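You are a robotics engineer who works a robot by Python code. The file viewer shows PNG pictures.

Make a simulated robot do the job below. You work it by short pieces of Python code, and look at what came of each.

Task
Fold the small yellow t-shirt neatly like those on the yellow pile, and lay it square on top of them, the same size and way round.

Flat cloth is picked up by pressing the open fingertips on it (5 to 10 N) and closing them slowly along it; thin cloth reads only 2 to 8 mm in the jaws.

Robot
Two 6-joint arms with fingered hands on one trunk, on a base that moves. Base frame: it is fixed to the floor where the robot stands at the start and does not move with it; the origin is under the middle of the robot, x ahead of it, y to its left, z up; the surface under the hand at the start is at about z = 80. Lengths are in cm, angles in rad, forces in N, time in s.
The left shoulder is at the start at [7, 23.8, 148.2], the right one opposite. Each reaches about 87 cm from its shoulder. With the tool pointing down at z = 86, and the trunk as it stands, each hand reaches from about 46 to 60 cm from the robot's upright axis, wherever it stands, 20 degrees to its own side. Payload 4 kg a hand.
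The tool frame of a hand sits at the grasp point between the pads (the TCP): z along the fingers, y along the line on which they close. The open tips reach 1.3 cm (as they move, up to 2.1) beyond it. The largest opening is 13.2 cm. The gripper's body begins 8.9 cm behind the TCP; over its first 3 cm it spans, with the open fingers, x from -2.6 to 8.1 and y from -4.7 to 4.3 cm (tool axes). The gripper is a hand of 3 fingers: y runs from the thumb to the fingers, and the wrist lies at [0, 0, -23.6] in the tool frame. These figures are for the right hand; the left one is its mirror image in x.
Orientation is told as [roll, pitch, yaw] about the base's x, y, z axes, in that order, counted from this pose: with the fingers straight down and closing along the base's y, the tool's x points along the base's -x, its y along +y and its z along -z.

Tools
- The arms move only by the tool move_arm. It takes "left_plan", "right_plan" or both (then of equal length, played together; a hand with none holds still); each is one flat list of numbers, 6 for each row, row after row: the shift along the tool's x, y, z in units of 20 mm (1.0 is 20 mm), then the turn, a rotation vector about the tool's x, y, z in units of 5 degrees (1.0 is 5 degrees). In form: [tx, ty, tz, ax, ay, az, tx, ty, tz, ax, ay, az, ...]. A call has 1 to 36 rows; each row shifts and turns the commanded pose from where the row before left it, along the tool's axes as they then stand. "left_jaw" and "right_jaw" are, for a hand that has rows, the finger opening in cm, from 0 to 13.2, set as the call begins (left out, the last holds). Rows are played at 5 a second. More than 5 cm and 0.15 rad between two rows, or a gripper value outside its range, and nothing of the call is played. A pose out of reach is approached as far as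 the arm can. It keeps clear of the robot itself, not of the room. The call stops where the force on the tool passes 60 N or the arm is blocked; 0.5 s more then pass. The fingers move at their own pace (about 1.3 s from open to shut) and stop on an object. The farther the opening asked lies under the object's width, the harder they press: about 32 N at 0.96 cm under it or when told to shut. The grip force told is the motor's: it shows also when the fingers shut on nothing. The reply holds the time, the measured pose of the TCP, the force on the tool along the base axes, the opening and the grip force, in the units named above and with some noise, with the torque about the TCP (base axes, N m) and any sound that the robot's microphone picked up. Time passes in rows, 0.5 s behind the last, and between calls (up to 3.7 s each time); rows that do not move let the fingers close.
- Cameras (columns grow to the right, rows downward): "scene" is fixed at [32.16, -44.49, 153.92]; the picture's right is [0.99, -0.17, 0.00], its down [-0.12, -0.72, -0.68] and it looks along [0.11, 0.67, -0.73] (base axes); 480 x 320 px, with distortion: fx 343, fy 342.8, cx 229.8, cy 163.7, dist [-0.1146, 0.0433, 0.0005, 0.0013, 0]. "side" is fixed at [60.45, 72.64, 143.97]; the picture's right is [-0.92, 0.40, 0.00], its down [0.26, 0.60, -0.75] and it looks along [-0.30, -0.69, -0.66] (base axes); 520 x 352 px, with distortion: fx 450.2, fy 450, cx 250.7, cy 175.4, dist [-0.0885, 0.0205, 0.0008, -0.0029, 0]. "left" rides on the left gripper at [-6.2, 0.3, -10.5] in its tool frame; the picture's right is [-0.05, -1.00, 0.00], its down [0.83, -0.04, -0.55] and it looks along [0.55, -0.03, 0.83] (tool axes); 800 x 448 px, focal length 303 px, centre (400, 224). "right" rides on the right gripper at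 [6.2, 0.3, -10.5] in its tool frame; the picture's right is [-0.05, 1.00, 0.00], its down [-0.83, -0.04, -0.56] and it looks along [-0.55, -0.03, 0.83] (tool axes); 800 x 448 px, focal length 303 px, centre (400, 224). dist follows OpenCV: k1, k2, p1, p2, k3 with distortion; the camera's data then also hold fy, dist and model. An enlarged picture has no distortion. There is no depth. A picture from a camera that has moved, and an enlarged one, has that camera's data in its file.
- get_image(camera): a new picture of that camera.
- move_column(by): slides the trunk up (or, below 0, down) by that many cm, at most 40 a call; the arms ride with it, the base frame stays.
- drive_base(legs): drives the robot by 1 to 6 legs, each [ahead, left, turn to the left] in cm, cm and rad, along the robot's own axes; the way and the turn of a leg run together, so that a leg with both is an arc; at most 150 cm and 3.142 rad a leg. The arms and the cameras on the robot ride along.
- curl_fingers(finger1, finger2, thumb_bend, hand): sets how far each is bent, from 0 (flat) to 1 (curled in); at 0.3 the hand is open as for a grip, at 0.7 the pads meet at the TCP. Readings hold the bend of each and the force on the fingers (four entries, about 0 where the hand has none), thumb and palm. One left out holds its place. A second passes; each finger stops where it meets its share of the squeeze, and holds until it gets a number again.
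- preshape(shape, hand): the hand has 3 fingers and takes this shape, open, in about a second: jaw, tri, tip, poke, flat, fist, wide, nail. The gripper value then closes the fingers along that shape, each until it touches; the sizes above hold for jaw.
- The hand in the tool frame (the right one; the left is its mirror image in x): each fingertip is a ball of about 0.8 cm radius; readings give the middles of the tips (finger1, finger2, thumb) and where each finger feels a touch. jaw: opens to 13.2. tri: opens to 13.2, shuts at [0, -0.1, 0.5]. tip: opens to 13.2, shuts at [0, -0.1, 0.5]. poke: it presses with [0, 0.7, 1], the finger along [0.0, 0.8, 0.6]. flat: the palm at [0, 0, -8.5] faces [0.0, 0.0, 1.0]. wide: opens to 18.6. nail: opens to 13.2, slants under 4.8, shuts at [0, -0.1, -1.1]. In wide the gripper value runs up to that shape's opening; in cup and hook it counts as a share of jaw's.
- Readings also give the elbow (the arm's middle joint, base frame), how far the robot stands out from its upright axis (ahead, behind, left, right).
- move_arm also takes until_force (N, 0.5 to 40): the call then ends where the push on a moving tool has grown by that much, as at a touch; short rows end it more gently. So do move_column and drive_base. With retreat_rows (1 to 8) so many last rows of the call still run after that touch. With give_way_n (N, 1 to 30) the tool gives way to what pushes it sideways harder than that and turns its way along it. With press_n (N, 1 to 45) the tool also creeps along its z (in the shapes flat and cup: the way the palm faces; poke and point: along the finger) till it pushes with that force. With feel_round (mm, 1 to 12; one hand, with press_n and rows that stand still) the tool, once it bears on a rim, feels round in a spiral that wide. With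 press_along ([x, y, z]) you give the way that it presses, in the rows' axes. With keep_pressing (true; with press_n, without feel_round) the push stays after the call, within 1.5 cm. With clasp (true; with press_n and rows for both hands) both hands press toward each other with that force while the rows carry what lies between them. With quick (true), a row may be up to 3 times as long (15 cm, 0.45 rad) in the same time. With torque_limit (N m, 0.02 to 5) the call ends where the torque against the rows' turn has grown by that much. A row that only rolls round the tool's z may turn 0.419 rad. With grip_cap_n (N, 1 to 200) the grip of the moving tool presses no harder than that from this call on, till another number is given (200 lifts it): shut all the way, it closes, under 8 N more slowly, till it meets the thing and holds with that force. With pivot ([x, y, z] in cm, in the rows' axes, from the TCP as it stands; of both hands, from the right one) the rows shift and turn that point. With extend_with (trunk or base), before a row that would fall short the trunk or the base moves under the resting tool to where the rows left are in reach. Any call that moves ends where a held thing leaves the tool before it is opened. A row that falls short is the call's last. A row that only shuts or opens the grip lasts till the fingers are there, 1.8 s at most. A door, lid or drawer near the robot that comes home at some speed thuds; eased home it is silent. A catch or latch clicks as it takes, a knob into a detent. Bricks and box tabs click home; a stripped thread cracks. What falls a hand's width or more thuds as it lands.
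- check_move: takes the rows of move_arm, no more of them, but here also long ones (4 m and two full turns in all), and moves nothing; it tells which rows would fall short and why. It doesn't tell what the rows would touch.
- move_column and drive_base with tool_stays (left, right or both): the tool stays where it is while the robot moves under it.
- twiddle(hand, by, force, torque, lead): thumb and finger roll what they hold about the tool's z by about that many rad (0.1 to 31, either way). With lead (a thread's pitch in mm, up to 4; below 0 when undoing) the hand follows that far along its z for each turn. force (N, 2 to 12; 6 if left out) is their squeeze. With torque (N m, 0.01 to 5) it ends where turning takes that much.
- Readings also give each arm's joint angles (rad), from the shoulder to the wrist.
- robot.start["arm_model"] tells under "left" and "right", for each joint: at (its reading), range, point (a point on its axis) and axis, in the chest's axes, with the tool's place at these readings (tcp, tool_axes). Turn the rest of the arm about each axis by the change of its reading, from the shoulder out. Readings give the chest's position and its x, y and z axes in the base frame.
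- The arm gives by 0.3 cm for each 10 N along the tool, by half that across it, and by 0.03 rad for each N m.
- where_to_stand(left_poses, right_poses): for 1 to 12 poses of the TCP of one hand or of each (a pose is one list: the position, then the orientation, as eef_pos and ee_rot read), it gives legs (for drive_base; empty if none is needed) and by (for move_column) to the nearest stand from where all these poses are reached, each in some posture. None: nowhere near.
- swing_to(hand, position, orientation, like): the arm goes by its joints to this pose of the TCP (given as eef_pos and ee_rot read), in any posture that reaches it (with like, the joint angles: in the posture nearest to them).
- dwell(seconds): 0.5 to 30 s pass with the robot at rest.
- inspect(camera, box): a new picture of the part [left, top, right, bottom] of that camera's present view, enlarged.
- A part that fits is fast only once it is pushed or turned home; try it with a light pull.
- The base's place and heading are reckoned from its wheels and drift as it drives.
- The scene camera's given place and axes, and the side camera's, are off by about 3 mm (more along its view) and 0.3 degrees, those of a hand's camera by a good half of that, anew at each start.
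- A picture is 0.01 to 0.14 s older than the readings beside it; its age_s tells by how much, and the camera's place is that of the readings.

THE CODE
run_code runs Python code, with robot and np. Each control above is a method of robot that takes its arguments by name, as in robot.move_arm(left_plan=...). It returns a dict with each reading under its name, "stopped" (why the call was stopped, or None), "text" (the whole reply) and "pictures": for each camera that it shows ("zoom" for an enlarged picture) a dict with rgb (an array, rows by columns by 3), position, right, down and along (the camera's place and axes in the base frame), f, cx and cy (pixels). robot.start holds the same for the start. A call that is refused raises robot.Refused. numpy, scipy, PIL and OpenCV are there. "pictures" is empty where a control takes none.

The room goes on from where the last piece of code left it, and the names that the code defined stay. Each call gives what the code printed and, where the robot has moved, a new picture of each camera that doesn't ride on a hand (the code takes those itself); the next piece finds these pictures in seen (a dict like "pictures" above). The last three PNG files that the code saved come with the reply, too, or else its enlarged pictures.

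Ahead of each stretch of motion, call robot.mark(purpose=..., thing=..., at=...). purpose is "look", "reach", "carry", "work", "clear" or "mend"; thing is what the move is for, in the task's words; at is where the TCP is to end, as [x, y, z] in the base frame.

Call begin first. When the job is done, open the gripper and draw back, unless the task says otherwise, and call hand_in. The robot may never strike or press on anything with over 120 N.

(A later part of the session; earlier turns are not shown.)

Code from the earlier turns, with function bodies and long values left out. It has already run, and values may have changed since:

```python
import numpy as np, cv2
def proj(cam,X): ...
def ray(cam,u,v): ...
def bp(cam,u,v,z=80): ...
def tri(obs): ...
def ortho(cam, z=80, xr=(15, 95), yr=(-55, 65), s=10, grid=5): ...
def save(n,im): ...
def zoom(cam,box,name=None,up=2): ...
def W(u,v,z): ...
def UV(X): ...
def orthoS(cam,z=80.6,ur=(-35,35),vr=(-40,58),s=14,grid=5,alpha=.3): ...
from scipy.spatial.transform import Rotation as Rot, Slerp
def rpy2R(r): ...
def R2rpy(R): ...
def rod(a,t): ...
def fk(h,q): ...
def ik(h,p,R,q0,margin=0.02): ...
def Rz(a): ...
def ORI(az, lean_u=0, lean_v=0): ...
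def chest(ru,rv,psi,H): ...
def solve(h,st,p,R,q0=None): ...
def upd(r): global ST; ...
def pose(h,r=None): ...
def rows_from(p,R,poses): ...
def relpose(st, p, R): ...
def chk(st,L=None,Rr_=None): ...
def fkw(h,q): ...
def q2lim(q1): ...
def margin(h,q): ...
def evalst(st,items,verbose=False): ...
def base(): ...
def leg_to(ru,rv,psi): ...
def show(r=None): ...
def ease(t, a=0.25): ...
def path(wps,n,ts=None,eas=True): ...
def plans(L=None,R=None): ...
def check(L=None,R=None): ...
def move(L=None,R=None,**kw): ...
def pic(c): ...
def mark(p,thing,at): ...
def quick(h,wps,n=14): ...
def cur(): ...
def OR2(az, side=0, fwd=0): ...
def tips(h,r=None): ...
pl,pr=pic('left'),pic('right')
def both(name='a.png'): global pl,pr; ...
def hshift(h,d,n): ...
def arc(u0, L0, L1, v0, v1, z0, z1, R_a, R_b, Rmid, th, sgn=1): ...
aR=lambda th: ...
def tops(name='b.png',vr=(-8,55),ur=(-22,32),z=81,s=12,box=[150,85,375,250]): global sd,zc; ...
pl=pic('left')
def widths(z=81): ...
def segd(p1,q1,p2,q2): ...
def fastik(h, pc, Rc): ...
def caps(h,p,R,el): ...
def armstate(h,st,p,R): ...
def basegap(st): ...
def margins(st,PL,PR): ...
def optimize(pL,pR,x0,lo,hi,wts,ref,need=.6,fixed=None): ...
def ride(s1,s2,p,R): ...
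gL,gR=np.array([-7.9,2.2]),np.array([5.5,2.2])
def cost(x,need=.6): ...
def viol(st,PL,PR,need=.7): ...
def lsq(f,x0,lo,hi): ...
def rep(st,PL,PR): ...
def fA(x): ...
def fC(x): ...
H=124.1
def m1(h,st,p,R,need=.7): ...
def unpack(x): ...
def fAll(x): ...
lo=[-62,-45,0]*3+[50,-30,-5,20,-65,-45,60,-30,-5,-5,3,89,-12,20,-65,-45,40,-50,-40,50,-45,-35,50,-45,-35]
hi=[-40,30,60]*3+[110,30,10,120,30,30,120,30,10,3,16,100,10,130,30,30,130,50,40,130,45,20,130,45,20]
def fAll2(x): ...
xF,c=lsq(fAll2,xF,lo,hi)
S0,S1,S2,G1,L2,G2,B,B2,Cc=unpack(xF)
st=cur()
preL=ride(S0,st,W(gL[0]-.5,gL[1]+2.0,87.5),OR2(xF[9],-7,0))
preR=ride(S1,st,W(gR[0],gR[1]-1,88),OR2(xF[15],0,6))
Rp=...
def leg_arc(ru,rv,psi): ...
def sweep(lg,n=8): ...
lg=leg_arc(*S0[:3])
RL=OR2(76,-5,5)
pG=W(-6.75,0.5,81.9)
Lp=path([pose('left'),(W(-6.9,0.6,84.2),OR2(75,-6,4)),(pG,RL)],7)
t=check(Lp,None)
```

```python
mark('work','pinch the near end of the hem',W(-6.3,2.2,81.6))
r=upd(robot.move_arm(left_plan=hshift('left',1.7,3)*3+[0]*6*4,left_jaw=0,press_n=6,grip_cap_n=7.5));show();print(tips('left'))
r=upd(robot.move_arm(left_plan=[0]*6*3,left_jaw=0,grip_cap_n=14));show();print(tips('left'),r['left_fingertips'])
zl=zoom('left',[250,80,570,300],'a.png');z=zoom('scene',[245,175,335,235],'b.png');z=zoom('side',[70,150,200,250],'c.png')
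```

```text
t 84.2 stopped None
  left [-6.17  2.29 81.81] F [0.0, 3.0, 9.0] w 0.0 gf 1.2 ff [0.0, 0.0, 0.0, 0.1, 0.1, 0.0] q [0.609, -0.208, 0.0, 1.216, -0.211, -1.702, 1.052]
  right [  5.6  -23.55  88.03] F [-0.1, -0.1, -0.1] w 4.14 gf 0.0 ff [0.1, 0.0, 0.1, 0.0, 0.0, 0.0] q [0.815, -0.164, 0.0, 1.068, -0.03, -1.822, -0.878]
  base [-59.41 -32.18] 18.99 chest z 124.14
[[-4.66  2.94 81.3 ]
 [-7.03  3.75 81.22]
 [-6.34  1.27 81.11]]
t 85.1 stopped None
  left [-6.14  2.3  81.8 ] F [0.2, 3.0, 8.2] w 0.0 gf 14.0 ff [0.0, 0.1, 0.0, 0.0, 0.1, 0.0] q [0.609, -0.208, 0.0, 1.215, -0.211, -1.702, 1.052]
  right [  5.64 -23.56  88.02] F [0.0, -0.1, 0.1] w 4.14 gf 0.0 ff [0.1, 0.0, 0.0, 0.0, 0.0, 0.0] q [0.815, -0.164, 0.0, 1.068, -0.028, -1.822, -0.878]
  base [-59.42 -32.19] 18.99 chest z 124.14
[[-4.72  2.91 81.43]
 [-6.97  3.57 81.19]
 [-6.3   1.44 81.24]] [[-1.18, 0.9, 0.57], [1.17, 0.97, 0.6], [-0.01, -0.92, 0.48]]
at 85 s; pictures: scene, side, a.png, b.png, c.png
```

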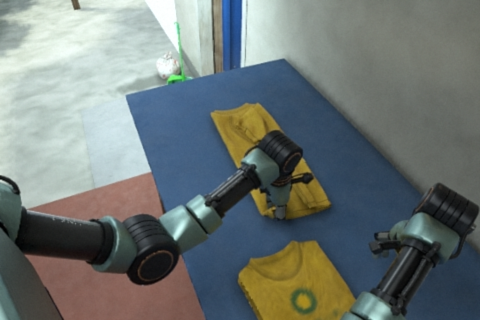

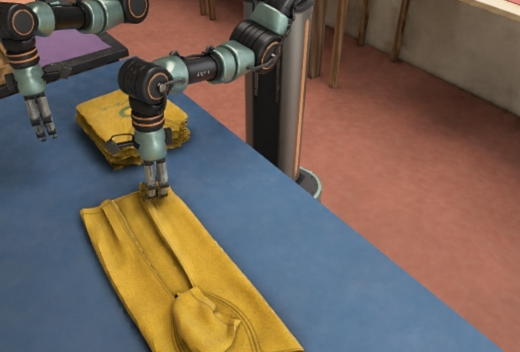

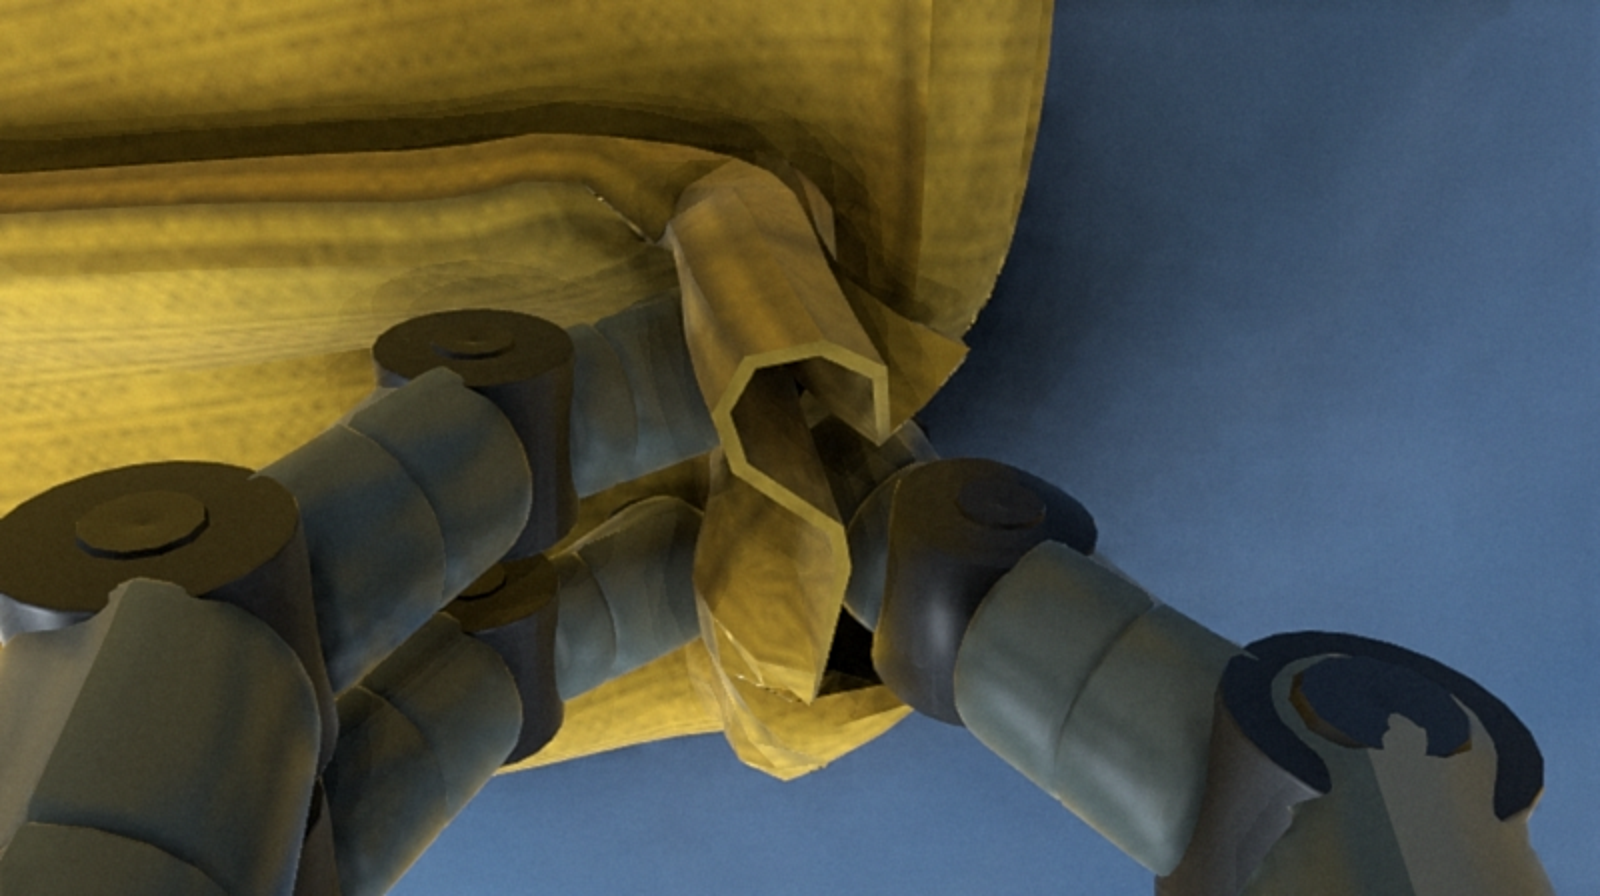

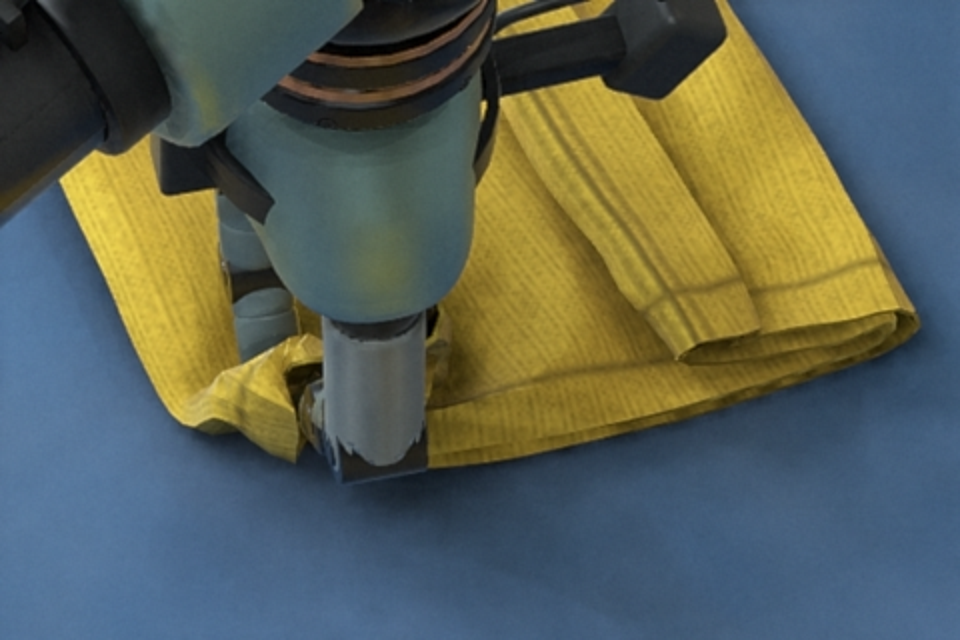

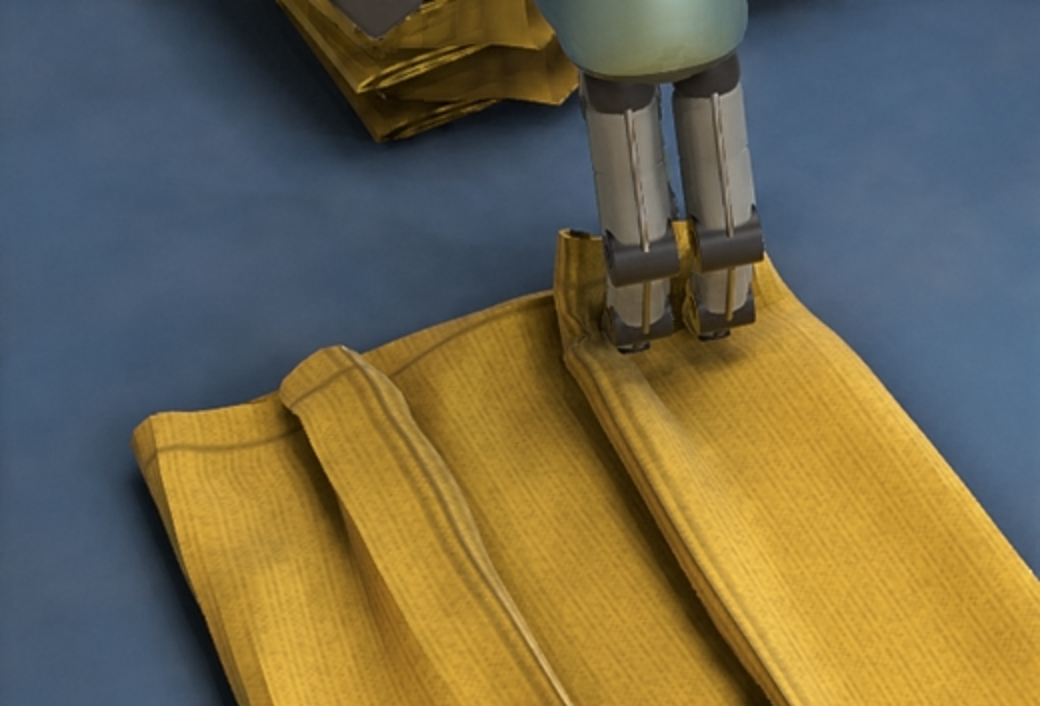

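```python
gL,gR=np.array([-6.15,2.3]),np.array([6.6,1.2]);eL,eR=np.array([-4.1,43.4]),np.array([8.6,42.8])
S0c=cur();RLg=pose('left')[1]
def unpack(x):
    S1=(*x[3:6],H);S2=(*x[6:9],H)
    L2=(W(gL[0],gL[1]+.6,84.2),OR2(*x[12:15]));G2=(W(*gR,82),OR2(*x[15:18]))
    cu,cv,h,sk=x[18:22];d=6.4*np.array([np.cos(np.radians(sk)),np.sin(np.radians(sk))])
    B=((W(cu-d[0],cv-d[1],h),OR2(*x[22:25])),(W(cu+d[0],cv+d[1],h),OR2(*x[25:28])))
    B2=tuple(ride(S1,S2,*b) for b in B)
    Cc=((W(*eL,85),OR2(*x[28:31])),(W(*eR,85),OR2(*x[31:34])))
    return S0c,S1,S2,None,L2,G2,B,B2,Cc
def fAll(x):
    S0,S1,S2,G1,L2,G2,B,B2,Cc=unpack(x)
    m=UV((B2[0][0]+B2[1][0])/2);dd=UV(B2[1][0])-UV(B2[0][0]);sk2=np.degrees(np.arctan2(dd[1],dd[0]))
    return np.r_[m1('left',S0,*L2)[:6],viol(S1,L2,G2),viol(S1,*B),viol(S2,*Cc),
      .05*(x[12]-76),.08*(x[13]+5),.04*(x[14]-5),.1*(x[15]-88),.25*x[16],.5*(x[17]-4),
      .9*(x[18]-.6),.35*(x[19]-12),.35*(x[20]-96),.2*x[21],.9*(m[0]-1.8),.2*(sk2+2),.9*((43-m[1])-.85*(m[2]-84.5)),
      .03*(x[22:25]-x[12:15]),.03*(x[25:28]-x[15:18]),.05*(x[28]-95),.06*x[29],.1*(x[30]+12),.05*(x[31]-90),.06*x[32],.12*(x[33]+10),
      .08*(np.array(S0[:3])-x[3:6]),.01*(x[:3]-xF[:3]),.01*(x[9:12]-xF[9:12])]
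xG,c=lsq(fAll,xF,lo,hi);S0,S1,S2,G1,L2,G2,B,B2,Cc=unpack(xG);print(c)
print(np.round(xG[3:9],1));print('L2',np.round(xG[12:15],1),'G2',np.round(xG[15:18],1),'B',np.round(xG[18:28],1),'C',np.round(xG[28:],1))
print('B2',[np.round(UV(b[0]),1) for b in B2]);print(np.round(armstate('left',S0,*L2)[0],2),basegap(S1),basegap(S2))
rep(S1,L2,G2);rep(S1,*B);rep(S2,*Cc)
print('right after ride',UV(ride(S0c,S1,*pose('right'))[0]));rep(S1,L2,ride(S0c,S1,*pose('right')))
```

```text
19.562370249059498
[-54.6 -24.8  35.9 -52.1   4.8  36.1]
L2 [ 64.7 -16.1 -34.2] G2 [89.2  0.   3.9] B [ -0.1   7.4  92.1  -1.5  54.5 -34.6 -22.3  90.2   1.5   3.3] C [ 89.7 -10.4 -15.5 104.9 -11.6  10.1]
B2 [array([-4. , 37.4, 92.1]), array([ 8.8, 37.1, 92.1])]
[ 0.98  0.09  0.    0.49  0.66 -1.72  0.82] (np.float64(12.646908507279925), np.float64(17.29406746119203)) (np.float64(34.03795391414461), np.float64(14.683782215325145))
    [-54.6 -24.8  35.9 124.1] {'lq2': 0.7, 'lq4': 0.7} [(array([ 0.96, -0.29,  0.49,  0.45, -1.69,  0.86]), array([-36.,   7., 109.])), (array([ 0.84, -0.14,  0.84, -0.04, -1.63, -0.83]), array([-17., -21., 105.]))]
    [-54.6 -24.8  35.9 124.1] {'rq4': 1.0, 'gap': 0.7} [(array([ 0.74, -0.22,  1.14,  0.57, -1.86,  0.78]), array([-40.,   6., 103.])), (array([ 1.17, -0.21,  0.52, -0.02, -1.67, -0.76]), array([-15., -17., 115.]))]
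    [-52.1   4.8  36.1 124.1] {'lq2': 0.7, 'rq4': 0.7, 'gap': 0.7} [(array([ 0.77, -0.26,  0.98,  0.14, -1.72,  1.16]), array([-36.,  35., 104.])), (array([ 1.05, -0.27,  0.49, -0.11, -1.29, -0.94]), array([-15.,  13., 111.]))]
right after ride [ 5.08872231  2.33700502 87.98      ]
    [-54.6 -24.8  35.9 124.1] {'lq2': 0.7, 'lq4': 0.7, 'gap': -0.6} [(array([ 0.96, -0.29,  0.49,  0.45, -1.69,  0.86]), array([-36.,   7., 109.])), (array([ 0.83, -0.17,  1.03, -0.03, -1.8 , -0.88]), array([-18., -21., 105.]))]
at 85 s; pictures: none, as the robot has not moved
```

```python
preR=ride(S1,S0c,W(7.2,0.0,87.3),OR2(89,2,6))
Lp=path([pose('left'),(W(gL[0],gL[1]+.2,83.3),OR2(73,-8,-6)),L2],9);Rp=path([pose('right'),preR],9)
t=check(Lp,Rp)
if 'short' not in t:
    mark('reach','far end of the hem of the small yellow t-shirt',W(6.6,0.5,82))
    r=move(Lp,Rp)
    lg=leg_arc(*S1[:3]);print(lg);sweep(lg,4)
    r=upd(robot.drive_base(legs=[lg],tool_stays='left'));show();print(r['text'][-400:])
    both();z=zoom('side',[60,120,220,250],'b.png')
    save('c.png',np.hstack([orthoS(pl,z=80.6,ur=(-14,14),vr=(-8,20),s=26,grid=1,alpha=.15),orthoS(pr,z=80.6,ur=(-14,14),vr=(-8,20),s=26,grid=1,alpha=.15)]))
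```

```text
left_plan 9 max step 0.67 0.102
right_plan 9 max step 0.45 0.009
every row is in reach
t 88.2 stopped None
  left [-6.26  2.83 83.71] F [0.0, 0.8, 0.9] w 0.0 gf 13.9 ff [0.1, 0.0, 0.0, 0.0, 0.0, 0.0] q [0.955, 0.089, 0.0, 0.536, 0.663, -1.737, 0.833]
  right [  7.01 -26.35  87.32] F [-0.1, 0.1, 0.1] w 4.14 gf 0.2 ff [0.1, 0.1, 0.1, 0.0, 0.0, 0.0] q [0.829, -0.093, 0.0, 1.035, 0.042, -1.819, -0.845]
  base [-59.42 -32.19] 18.99 chest z 124.13
[7.65130157024521, 4.346974797434376, 0.2949413063971843]
[-59.4 -32.2  19. ] [ 5.5 24.8] [array([-6.3,  2.8, 83.7]), array([  7. , -26.4,  87.3])]
[-58.  -30.5  23.2] [ 7.  22.7] [array([-7.6,  8.4, 83.7]), array([  7.8, -19.8,  87.3])]
[-56.8 -28.7  27.4] [ 9.1 20.7] [array([-9.3, 13.8, 83.7]), array([  8.1, -13.2,  87.3])]
[-55.6 -26.8  31.7] [11.  18.9] [array([-11.5,  19. ,  83.7]), array([ 7.9, -6.5, 87.3])]
[-54.6 -24.8  35.9] [12.6 17.3] [array([-14. ,  24.1,  83.7]), array([ 7.2,  0.1, 87.3])]
t 91.2 stopped None
  left [-6.15  2.87 83.74] F [-0.2, 1.4, 0.6] w 0.0 gf 14.4 ff [0.1, 0.0, 0.0, 0.0, 0.0, 0.1] q [0.932, -0.305, 0.0, 0.529, 0.44, -1.703, 0.871]
  right [ 7.33  0.16 87.31] F [0.2, 0.1, -0.2] w 4.14 gf 0.0 ff [0.1, 0.1, 0.0, 0.0, 0.0, 0.0] q [0.827, -0.093, 0.0, 1.035, 0.042, -1.819, -0.845]
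  base [-54.71 -24.18] 35.72 chest z 124.14
[-1.27, 2.89, 0.54], [0.05, -3.0, 0.44]]
right_joint angles: [0.827, -0.093, 0.0, 1.035, 0.042, -1.819, -0.845]
right_elbow: [48.9, -23.5, 104.8]
trunk travel left (down, up): [-68.7, 25.3]
robot x, y, heading: [11.98, -34.41, 0.859]
stands out: [70.0, 27.0, 31.0, 30.0]
chest position: [12.28, -34.45, 124.14]
chest axes: [[0.6491, 0.7607, -0.0036], [-0.7607, 0.6491, 0.0002], [0.0025, 0.0026, 1.0]]
at 91 s; pictures: scene, side, a.png, b.png, c.png
```

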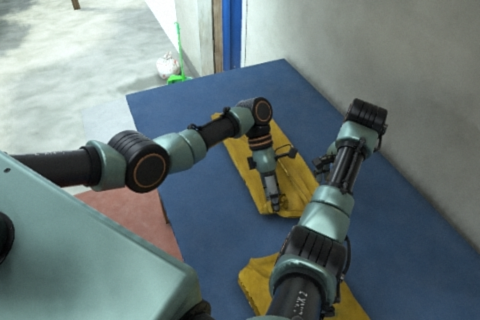

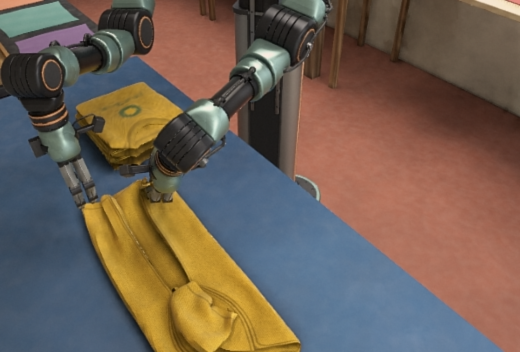

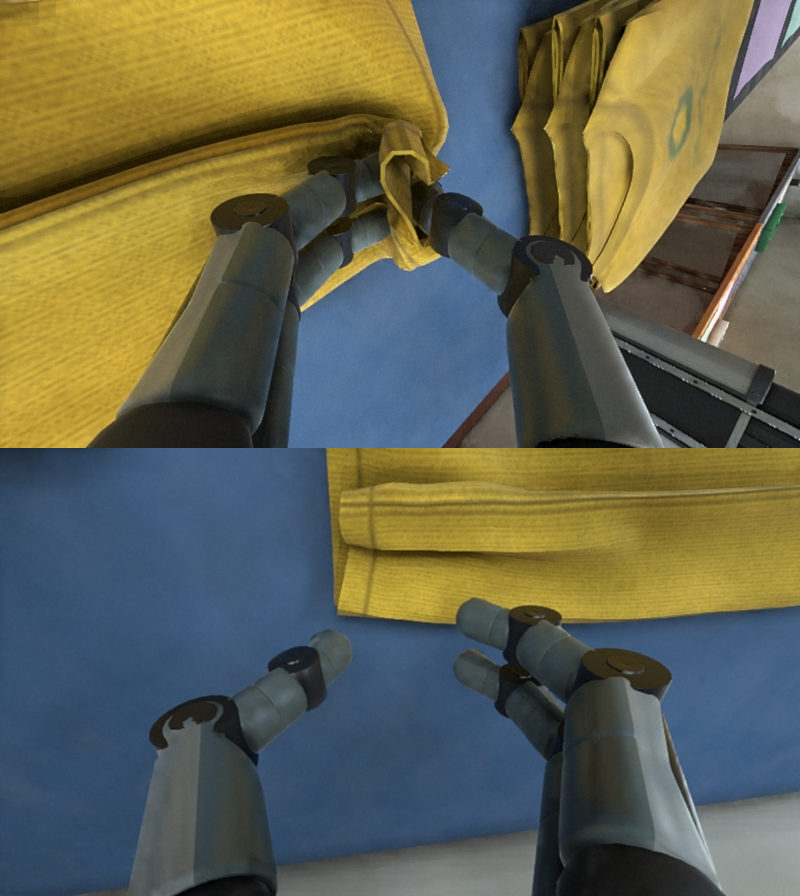

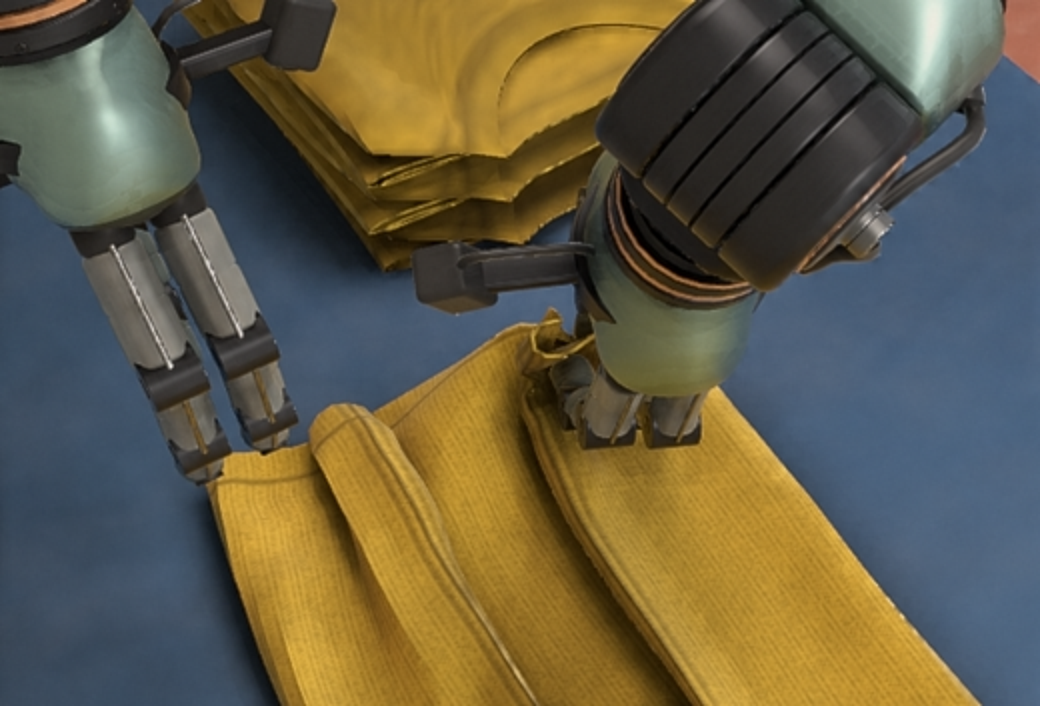

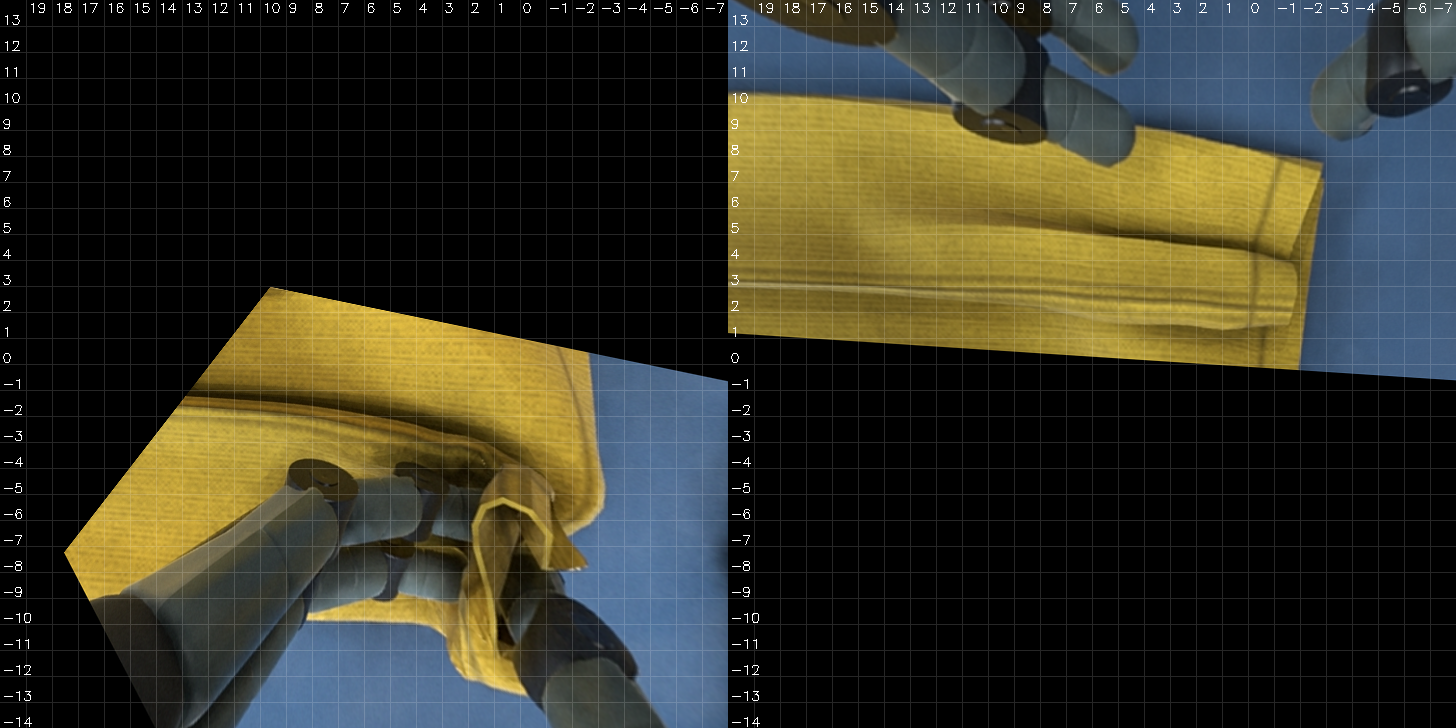

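```python
RR=OR2(85,3,5);pG=W(5.7,-0.6,81.9)
rep(cur(),pose('left'),(pG,RR))
Rp=path([pose('right'),(W(5.9,-0.55,84.2),OR2(86,3,5)),(pG,RR)],7)
t=check(None,Rp)
if 'short' not in t:
    r=move(None,Rp)
    r=upd(robot.move_arm(right_plan=[0]*6*3,press_n=6));show();print(tips('right'),r.get('right_touch'))
    zl=zoom('right',[230,80,550,300],'a.png');z=zoom('side',[50,110,220,250],'b.png')
```

```text
[-54.7 -24.2  35.7 124.1] {'lq2': 0.5, 'lq4': 0.5} [(array([ 0.96, -0.3 ,  0.47,  0.45, -1.67,  0.86]), array([-36.,   7., 109.])), (array([ 0.76, -0.1 ,  0.98,  0.03, -1.71, -0.79]), array([-18., -23., 103.]))]
right_plan 7 max step 1.06 0.016
every row is in reach
t 93.1 stopped None
  left [-6.14  2.85 83.74] F [-0.6, 1.2, 0.6] w 0.0 gf 14.2 ff [0.0, 0.0, 0.1, 0.0, 0.0, 0.1] q [0.932, -0.305, 0.0, 0.527, 0.44, -1.702, 0.871]
  right [ 5.67 -0.65 81.88] F [0.0, -0.1, 0.5] w 4.14 gf 0.0 ff [0.1, 0.1, 0.0, 0.0, 0.0, 0.1] q [0.738, -0.103, 0.0, 1.021, 0.017, -1.733, -0.784]
  base [-54.72 -24.18] 35.72 chest z 124.14
t 94.0 stopped None
  left [-6.2   2.82 83.76] F [-0.4, 1.3, 0.5] w 0.0 gf 14.3 ff [0.0, 0.0, 0.1, 0.0, 0.0, 0.0] q [0.935, -0.305, 0.0, 0.522, 0.442, -1.7, 0.869]
  right [ 5.67 -0.65 81.69] F [-0.1, -1.0, 6.0] w 4.2 gf 0.1 ff [0.1, 0.0, 0.1, 0.1, 4.9, 0.0] q [0.742, -0.105, 0.0, 1.009, 0.014, -1.724, -0.782]
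  base [-54.72 -24.18] 35.72 chest z 124.14
[[ 4.7   2.43 81.47]
 [ 7.17  2.15 81.33]
 [ 5.34 -3.59 81.01]] [None, None, [-0.47, -3.32, 1.41]]
at 94 s; pictures: scene, side, a.png, b.png
```

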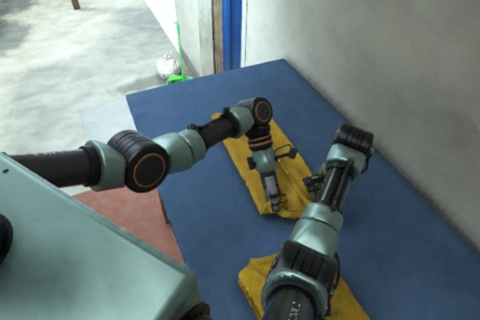

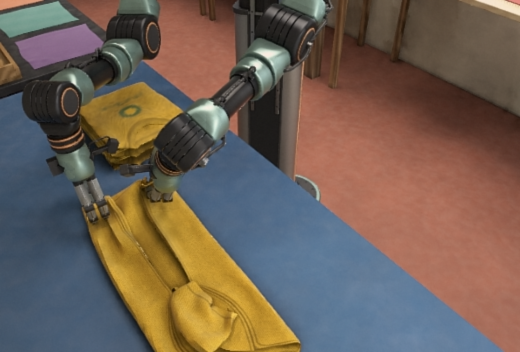

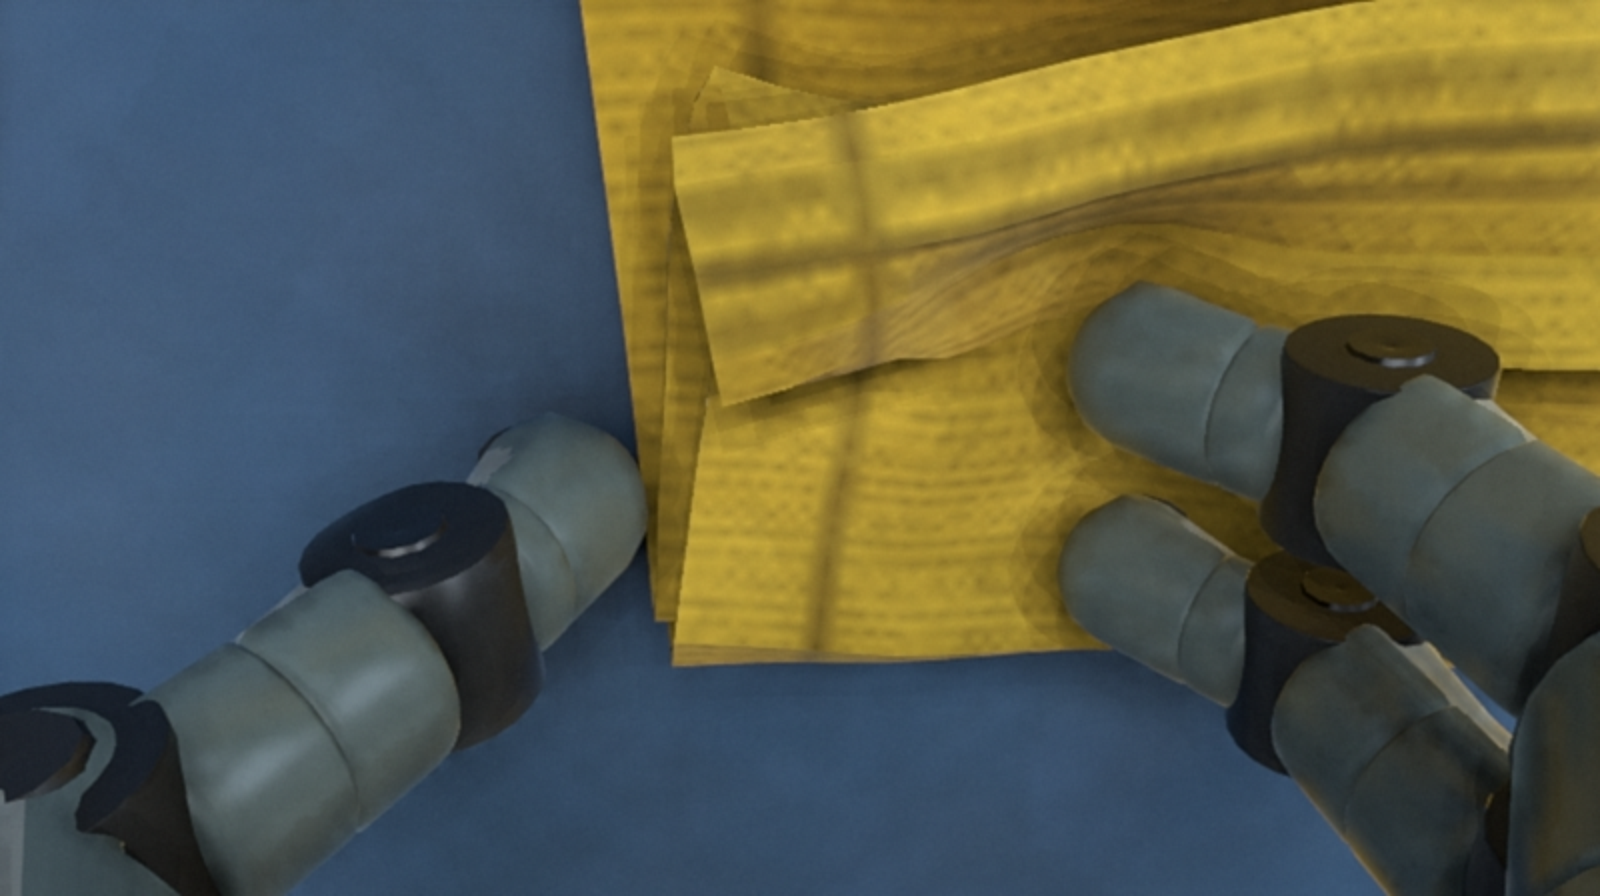

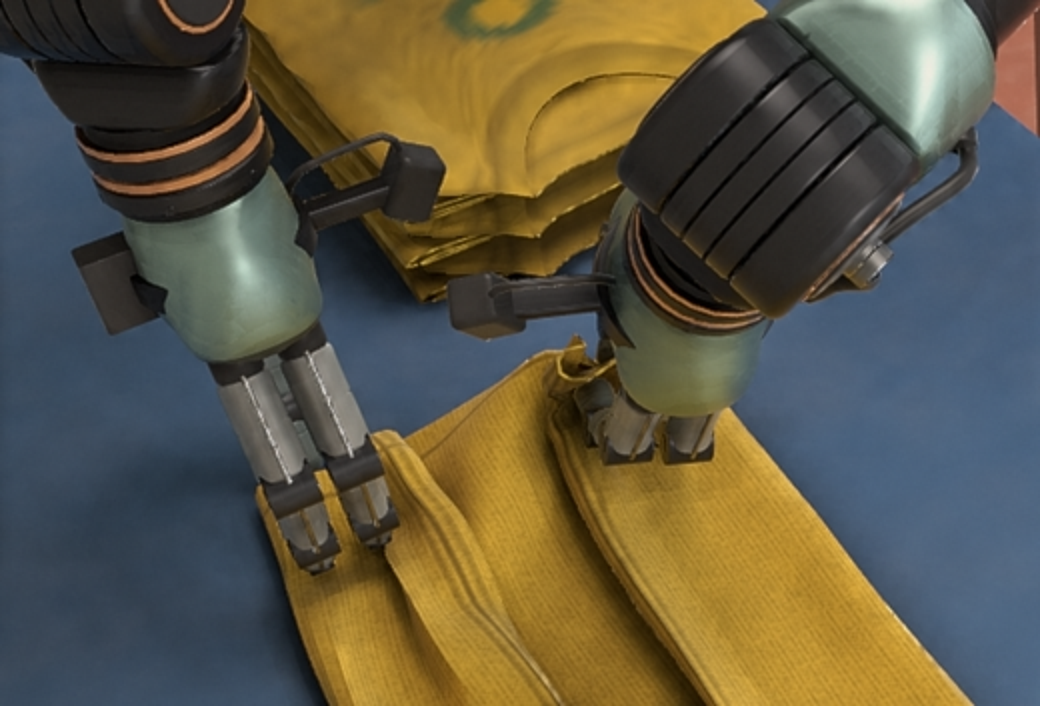

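```python
mark('work','pinch the far end of the hem',W(5.8,1.1,81.7))
r=upd(robot.move_arm(right_plan=hshift('right',1.7,3)*3+[0]*6*4,right_jaw=0,press_n=6,grip_cap_n=7.5));show();print(tips('right'))
r=upd(robot.move_arm(right_plan=[0]*6*2,right_jaw=0,grip_cap_n=14));show();print(tips('right'),r['right_fingertips'])
zl=zoom('right',[230,80,550,300],'a.png');z=zoom('side',[50,110,220,250],'b.png')
```

```text
t 95.9 stopped None
  left [-6.21  2.86 83.76] F [-0.3, 1.1, 0.6] w 0.0 gf 14.4 ff [0.0, 0.0, 0.0, 0.1, 0.0, 0.1] q [0.934, -0.305, 0.0, 0.525, 0.44, -1.702, 0.869]
  right [ 5.9   1.29 81.79] F [0.1, 2.0, 7.8] w 0.0 gf 0.1 ff [0.1, 0.0, 0.1, 0.0, 0.0, 0.0] q [0.796, -0.124, 0.0, 0.913, 0.009, -1.674, -0.77]
  base [-54.72 -24.17] 35.72 chest z 124.14
[[ 4.79  2.35 81.32]
 [ 7.23  2.11 81.17]
 [ 5.86  0.27 81.22]]
t 96.7 stopped None
  left [-6.19  2.86 83.78] F [-0.5, 1.1, 0.7] w 0.0 gf 14.2 ff [0.0, 0.0, 0.0, 0.1, 0.1, 0.0] q [0.934, -0.305, 0.0, 0.525, 0.44, -1.702, 0.869]
  right [ 5.89  1.24 81.73] F [-0.1, 1.7, 6.8] w 0.0 gf 14.1 ff [0.0, 0.0, 0.1, 0.1, 0.0, 0.1] q [0.796, -0.124, 0.0, 0.911, 0.01, -1.674, -0.768]
  base [-54.72 -24.18] 35.72 chest z 124.13
[[ 4.73  2.17 81.34]
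 [ 7.05  1.96 81.22]
 [ 5.79  0.41 81.22]] [[1.22, 0.79, 0.52], [-1.12, 0.77, 0.53], [0.01, -0.88, 0.43]]
at 97 s; pictures: scene, side, a.png, b.png
```

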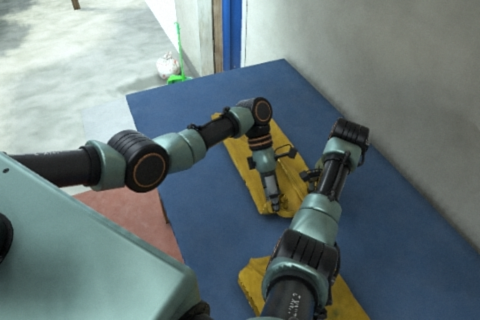

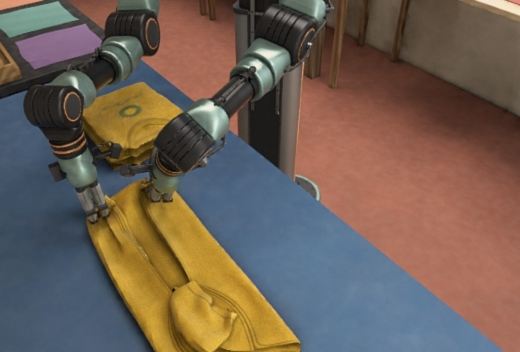

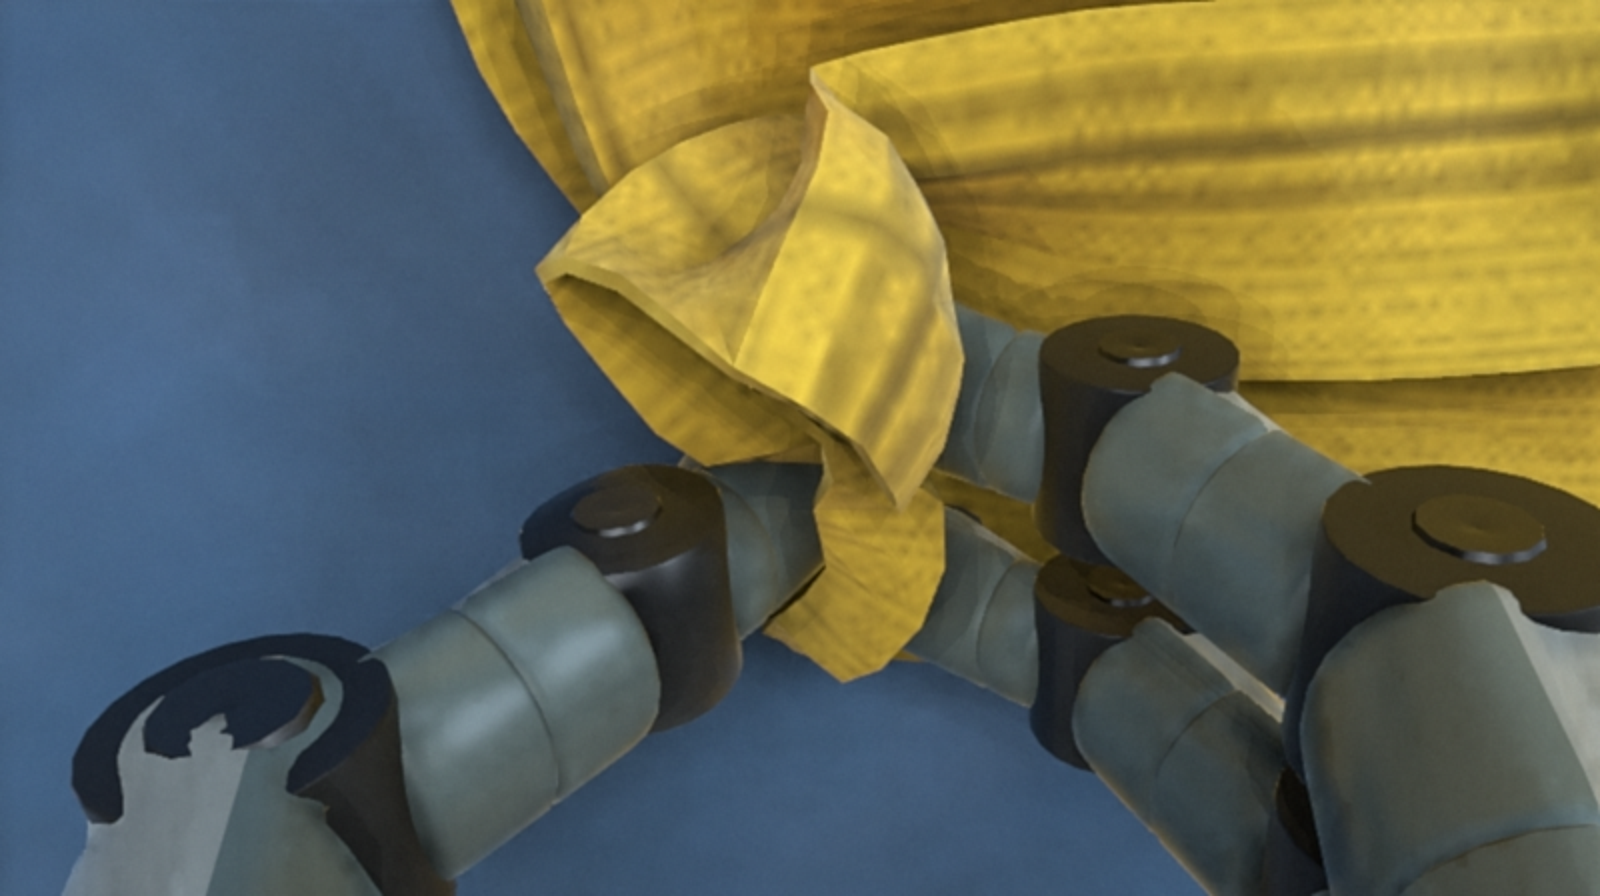

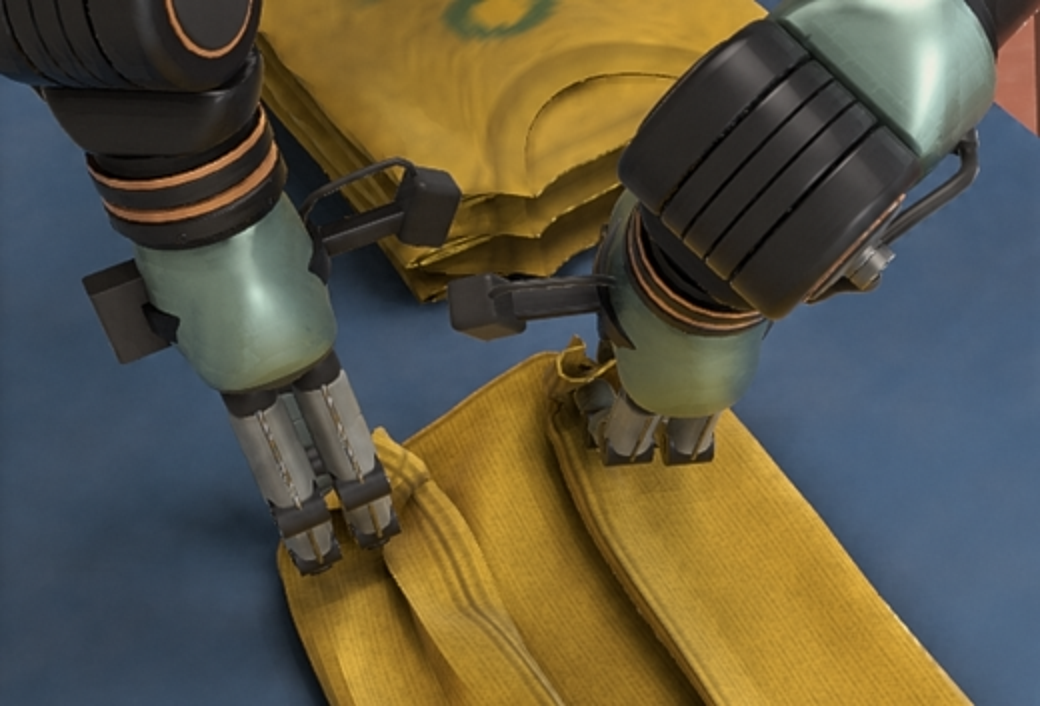

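```python
S1c=cur();eL,eR=np.array([-4.3,43.0]),np.array([8.3,42.4])
def unpack(x):
    S2=(*x[0:3],H);cu,cv,h,sk=x[3:7];d=6.3*np.array([np.cos(np.radians(sk)),np.sin(np.radians(sk))])
    B=((W(cu-d[0],cv-d[1],h),OR2(*x[7:10])),(W(cu+d[0],cv+d[1],h),OR2(*x[10:13])))
    return S2,B,tuple(ride(S1c,S2,*b) for b in B),((W(*eL,85),OR2(*x[13:16])),(W(*eR,85),OR2(*x[16:19])))
def fAll(x):
    S2,B,B2,Cc=unpack(x)
    m=UV((B2[0][0]+B2[1][0])/2);dd=UV(B2[1][0])-UV(B2[0][0]);sk2=np.degrees(np.arctan2(dd[1],dd[0]))
    return np.r_[viol(S1c,*B,need=.9),viol(S2,*Cc,need=.9),.9*(x[3]-.3),.4*(x[4]-12),.45*(x[5]-96),.2*(x[6]+2),.9*(m[0]-1.6),.2*(sk2+2),1.2*((42.7-m[1])-.9*(m[2]-84.5)),
      .04*(x[7]-75),.04*(x[8]+12),.02*(x[9]+20),.04*(x[10]-88),.04*x[11],.02*x[12],.05*(x[13]-90),.06*x[14],.1*(x[15]+15),.05*(x[16]-90),.06*x[17],.12*(x[18]+10)]
x0=np.r_[xG[6:9],xG[18:34]]
xH,c=lsq(fAll,x0,[-62,-30,10,-5,3,89,-12,20,-65,-45,40,-50,-40,50,-45,-35,50,-45,-35],[-40,30,60,3,16,100,10,130,30,30,130,50,40,130,45,20,130,45,20])
S2,B,B2,Cc=unpack(xH);print(c,np.round(xH,1));print('B2',[np.round(UV(b[0]),1) for b in B2]);rep(S1c,*B);rep(S2,*Cc)
bl,br=UV(B[0][0]),UV(B[1][0])
Lp=path([pose('left'),(W(-6.2,3.5,86.3),Slerp([0,1],Rot.from_matrix([pose('left')[1],B[0][1]]))(.4).as_matrix()),B[0]],10,ts=[0,.4,1])
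Rp=path([pose('right'),(W(6.2,3.0,85.9),Slerp([0,1],Rot.from_matrix([pose('right')[1],B[1][1]]))(.4).as_matrix()),B[1]],10,ts=[0,.4,1])
t=check(Lp,Rp)
```

```text
15.171306715300474 [-51.9   3.8  36.   -0.4   7.7  92.6  -2.2  59.5 -31.9 -23.3  90.5   1.8
   4.2  86.9 -14.2 -15.7 107.7 -13.3   9.4]
B2 [array([-4. , 36.1, 92.6]), array([ 8.6, 35.7, 92.6])]
    [-54.7 -24.2  35.7 124.1] {'lq2': 0.9, 'gap': 0.9} [(array([ 0.72, -0.24,  1.2 ,  0.52, -1.88,  0.87]), array([-40.,   6., 103.])), (array([ 1.11, -0.21,  0.64, -0.02, -1.73, -0.77]), array([-15., -17., 113.]))]
    [-51.9   3.8  36.  124.1] {'rq2': 1.0, 'rq4': 0.9, 'gap': 0.9} [(array([ 0.73, -0.23,  1.06,  0.19, -1.71,  1.11]), array([-37.,  35., 103.])), (array([ 1.03, -0.29,  0.51, -0.14, -1.28, -0.98]), array([-15.,  12., 111.]))]
left_plan 10 max step 1.85 0.04
right_plan 10 max step 1.75 0.012
left hand would fall short: row 4, 5, 6 (row 4: the arm would meet the robot's body; short by 0.8 cm and 0.035 rad; another posture of the arm reaches the last pose; with extend_with the robot looks for a place from which the rows are in reach)
at 97 s; pictures: scene, side
```

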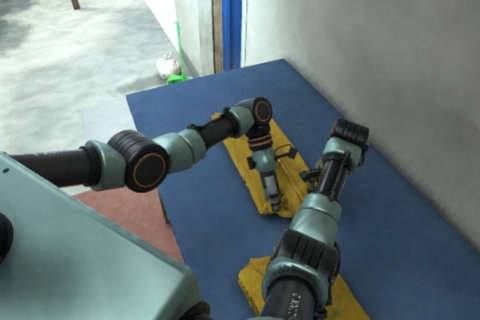

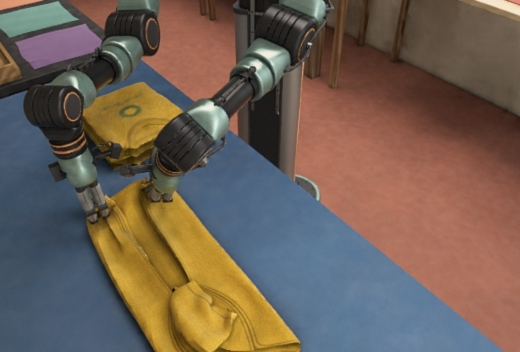

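```python
Lp=path([pose('left'),(W(-6.4,4.4,86.6),OR2(62,-26,-33)),(B[0][0],OR2(59.5,-33,-25))],10,ts=[0,.4,1])
Rp=path([pose('right'),(W(6.1,3.7,86.0),OR2(88,2,4)),B[1]],10,ts=[0,.4,1])
print([round(min(margins(S1c,a,b).values()),1) for a,b in zip(Lp,Rp)])
t=check(Lp,Rp)
if 'short' not in t:
    mark('work','fold the small yellow t-shirt in half',W(2,42.7,85))
    r=move(Lp,Rp);both();z=zoom('side',[50,110,320,352],'b.png')
```

```text
[np.float64(0.3), np.float64(0.1), np.float64(0.1), np.float64(0.3), np.float64(0.3), np.float64(0.4), np.float64(0.7), np.float64(1.0), np.float64(1.2), np.float64(1.3)]
left_plan 10 max step 1.56 0.05
right_plan 10 max step 1.61 0.018
every row is in reach
t 99.8 stopped None
  left [-6.7   8.08 92.62] F [0.2, 1.3, 1.5] w 0.0 gf 14.2 ff [0.0, 0.0, 0.0, 0.0, 0.1, 0.1] q [0.723, -0.229, 0.0, 1.192, 0.569, -1.887, 0.883]
  right [ 5.85  7.31 92.22] F [-0.1, -0.1, -0.1] w 0.0 gf 13.8 ff [0.0, 0.0, 0.0, 0.0, 0.0, 0.0] q [1.093, -0.206, 0.0, 0.681, -0.019, -1.759, -0.768]
  base [-54.72 -24.18] 35.72 chest z 124.13
at 100 s; pictures: scene, side, a.png, b.png
```

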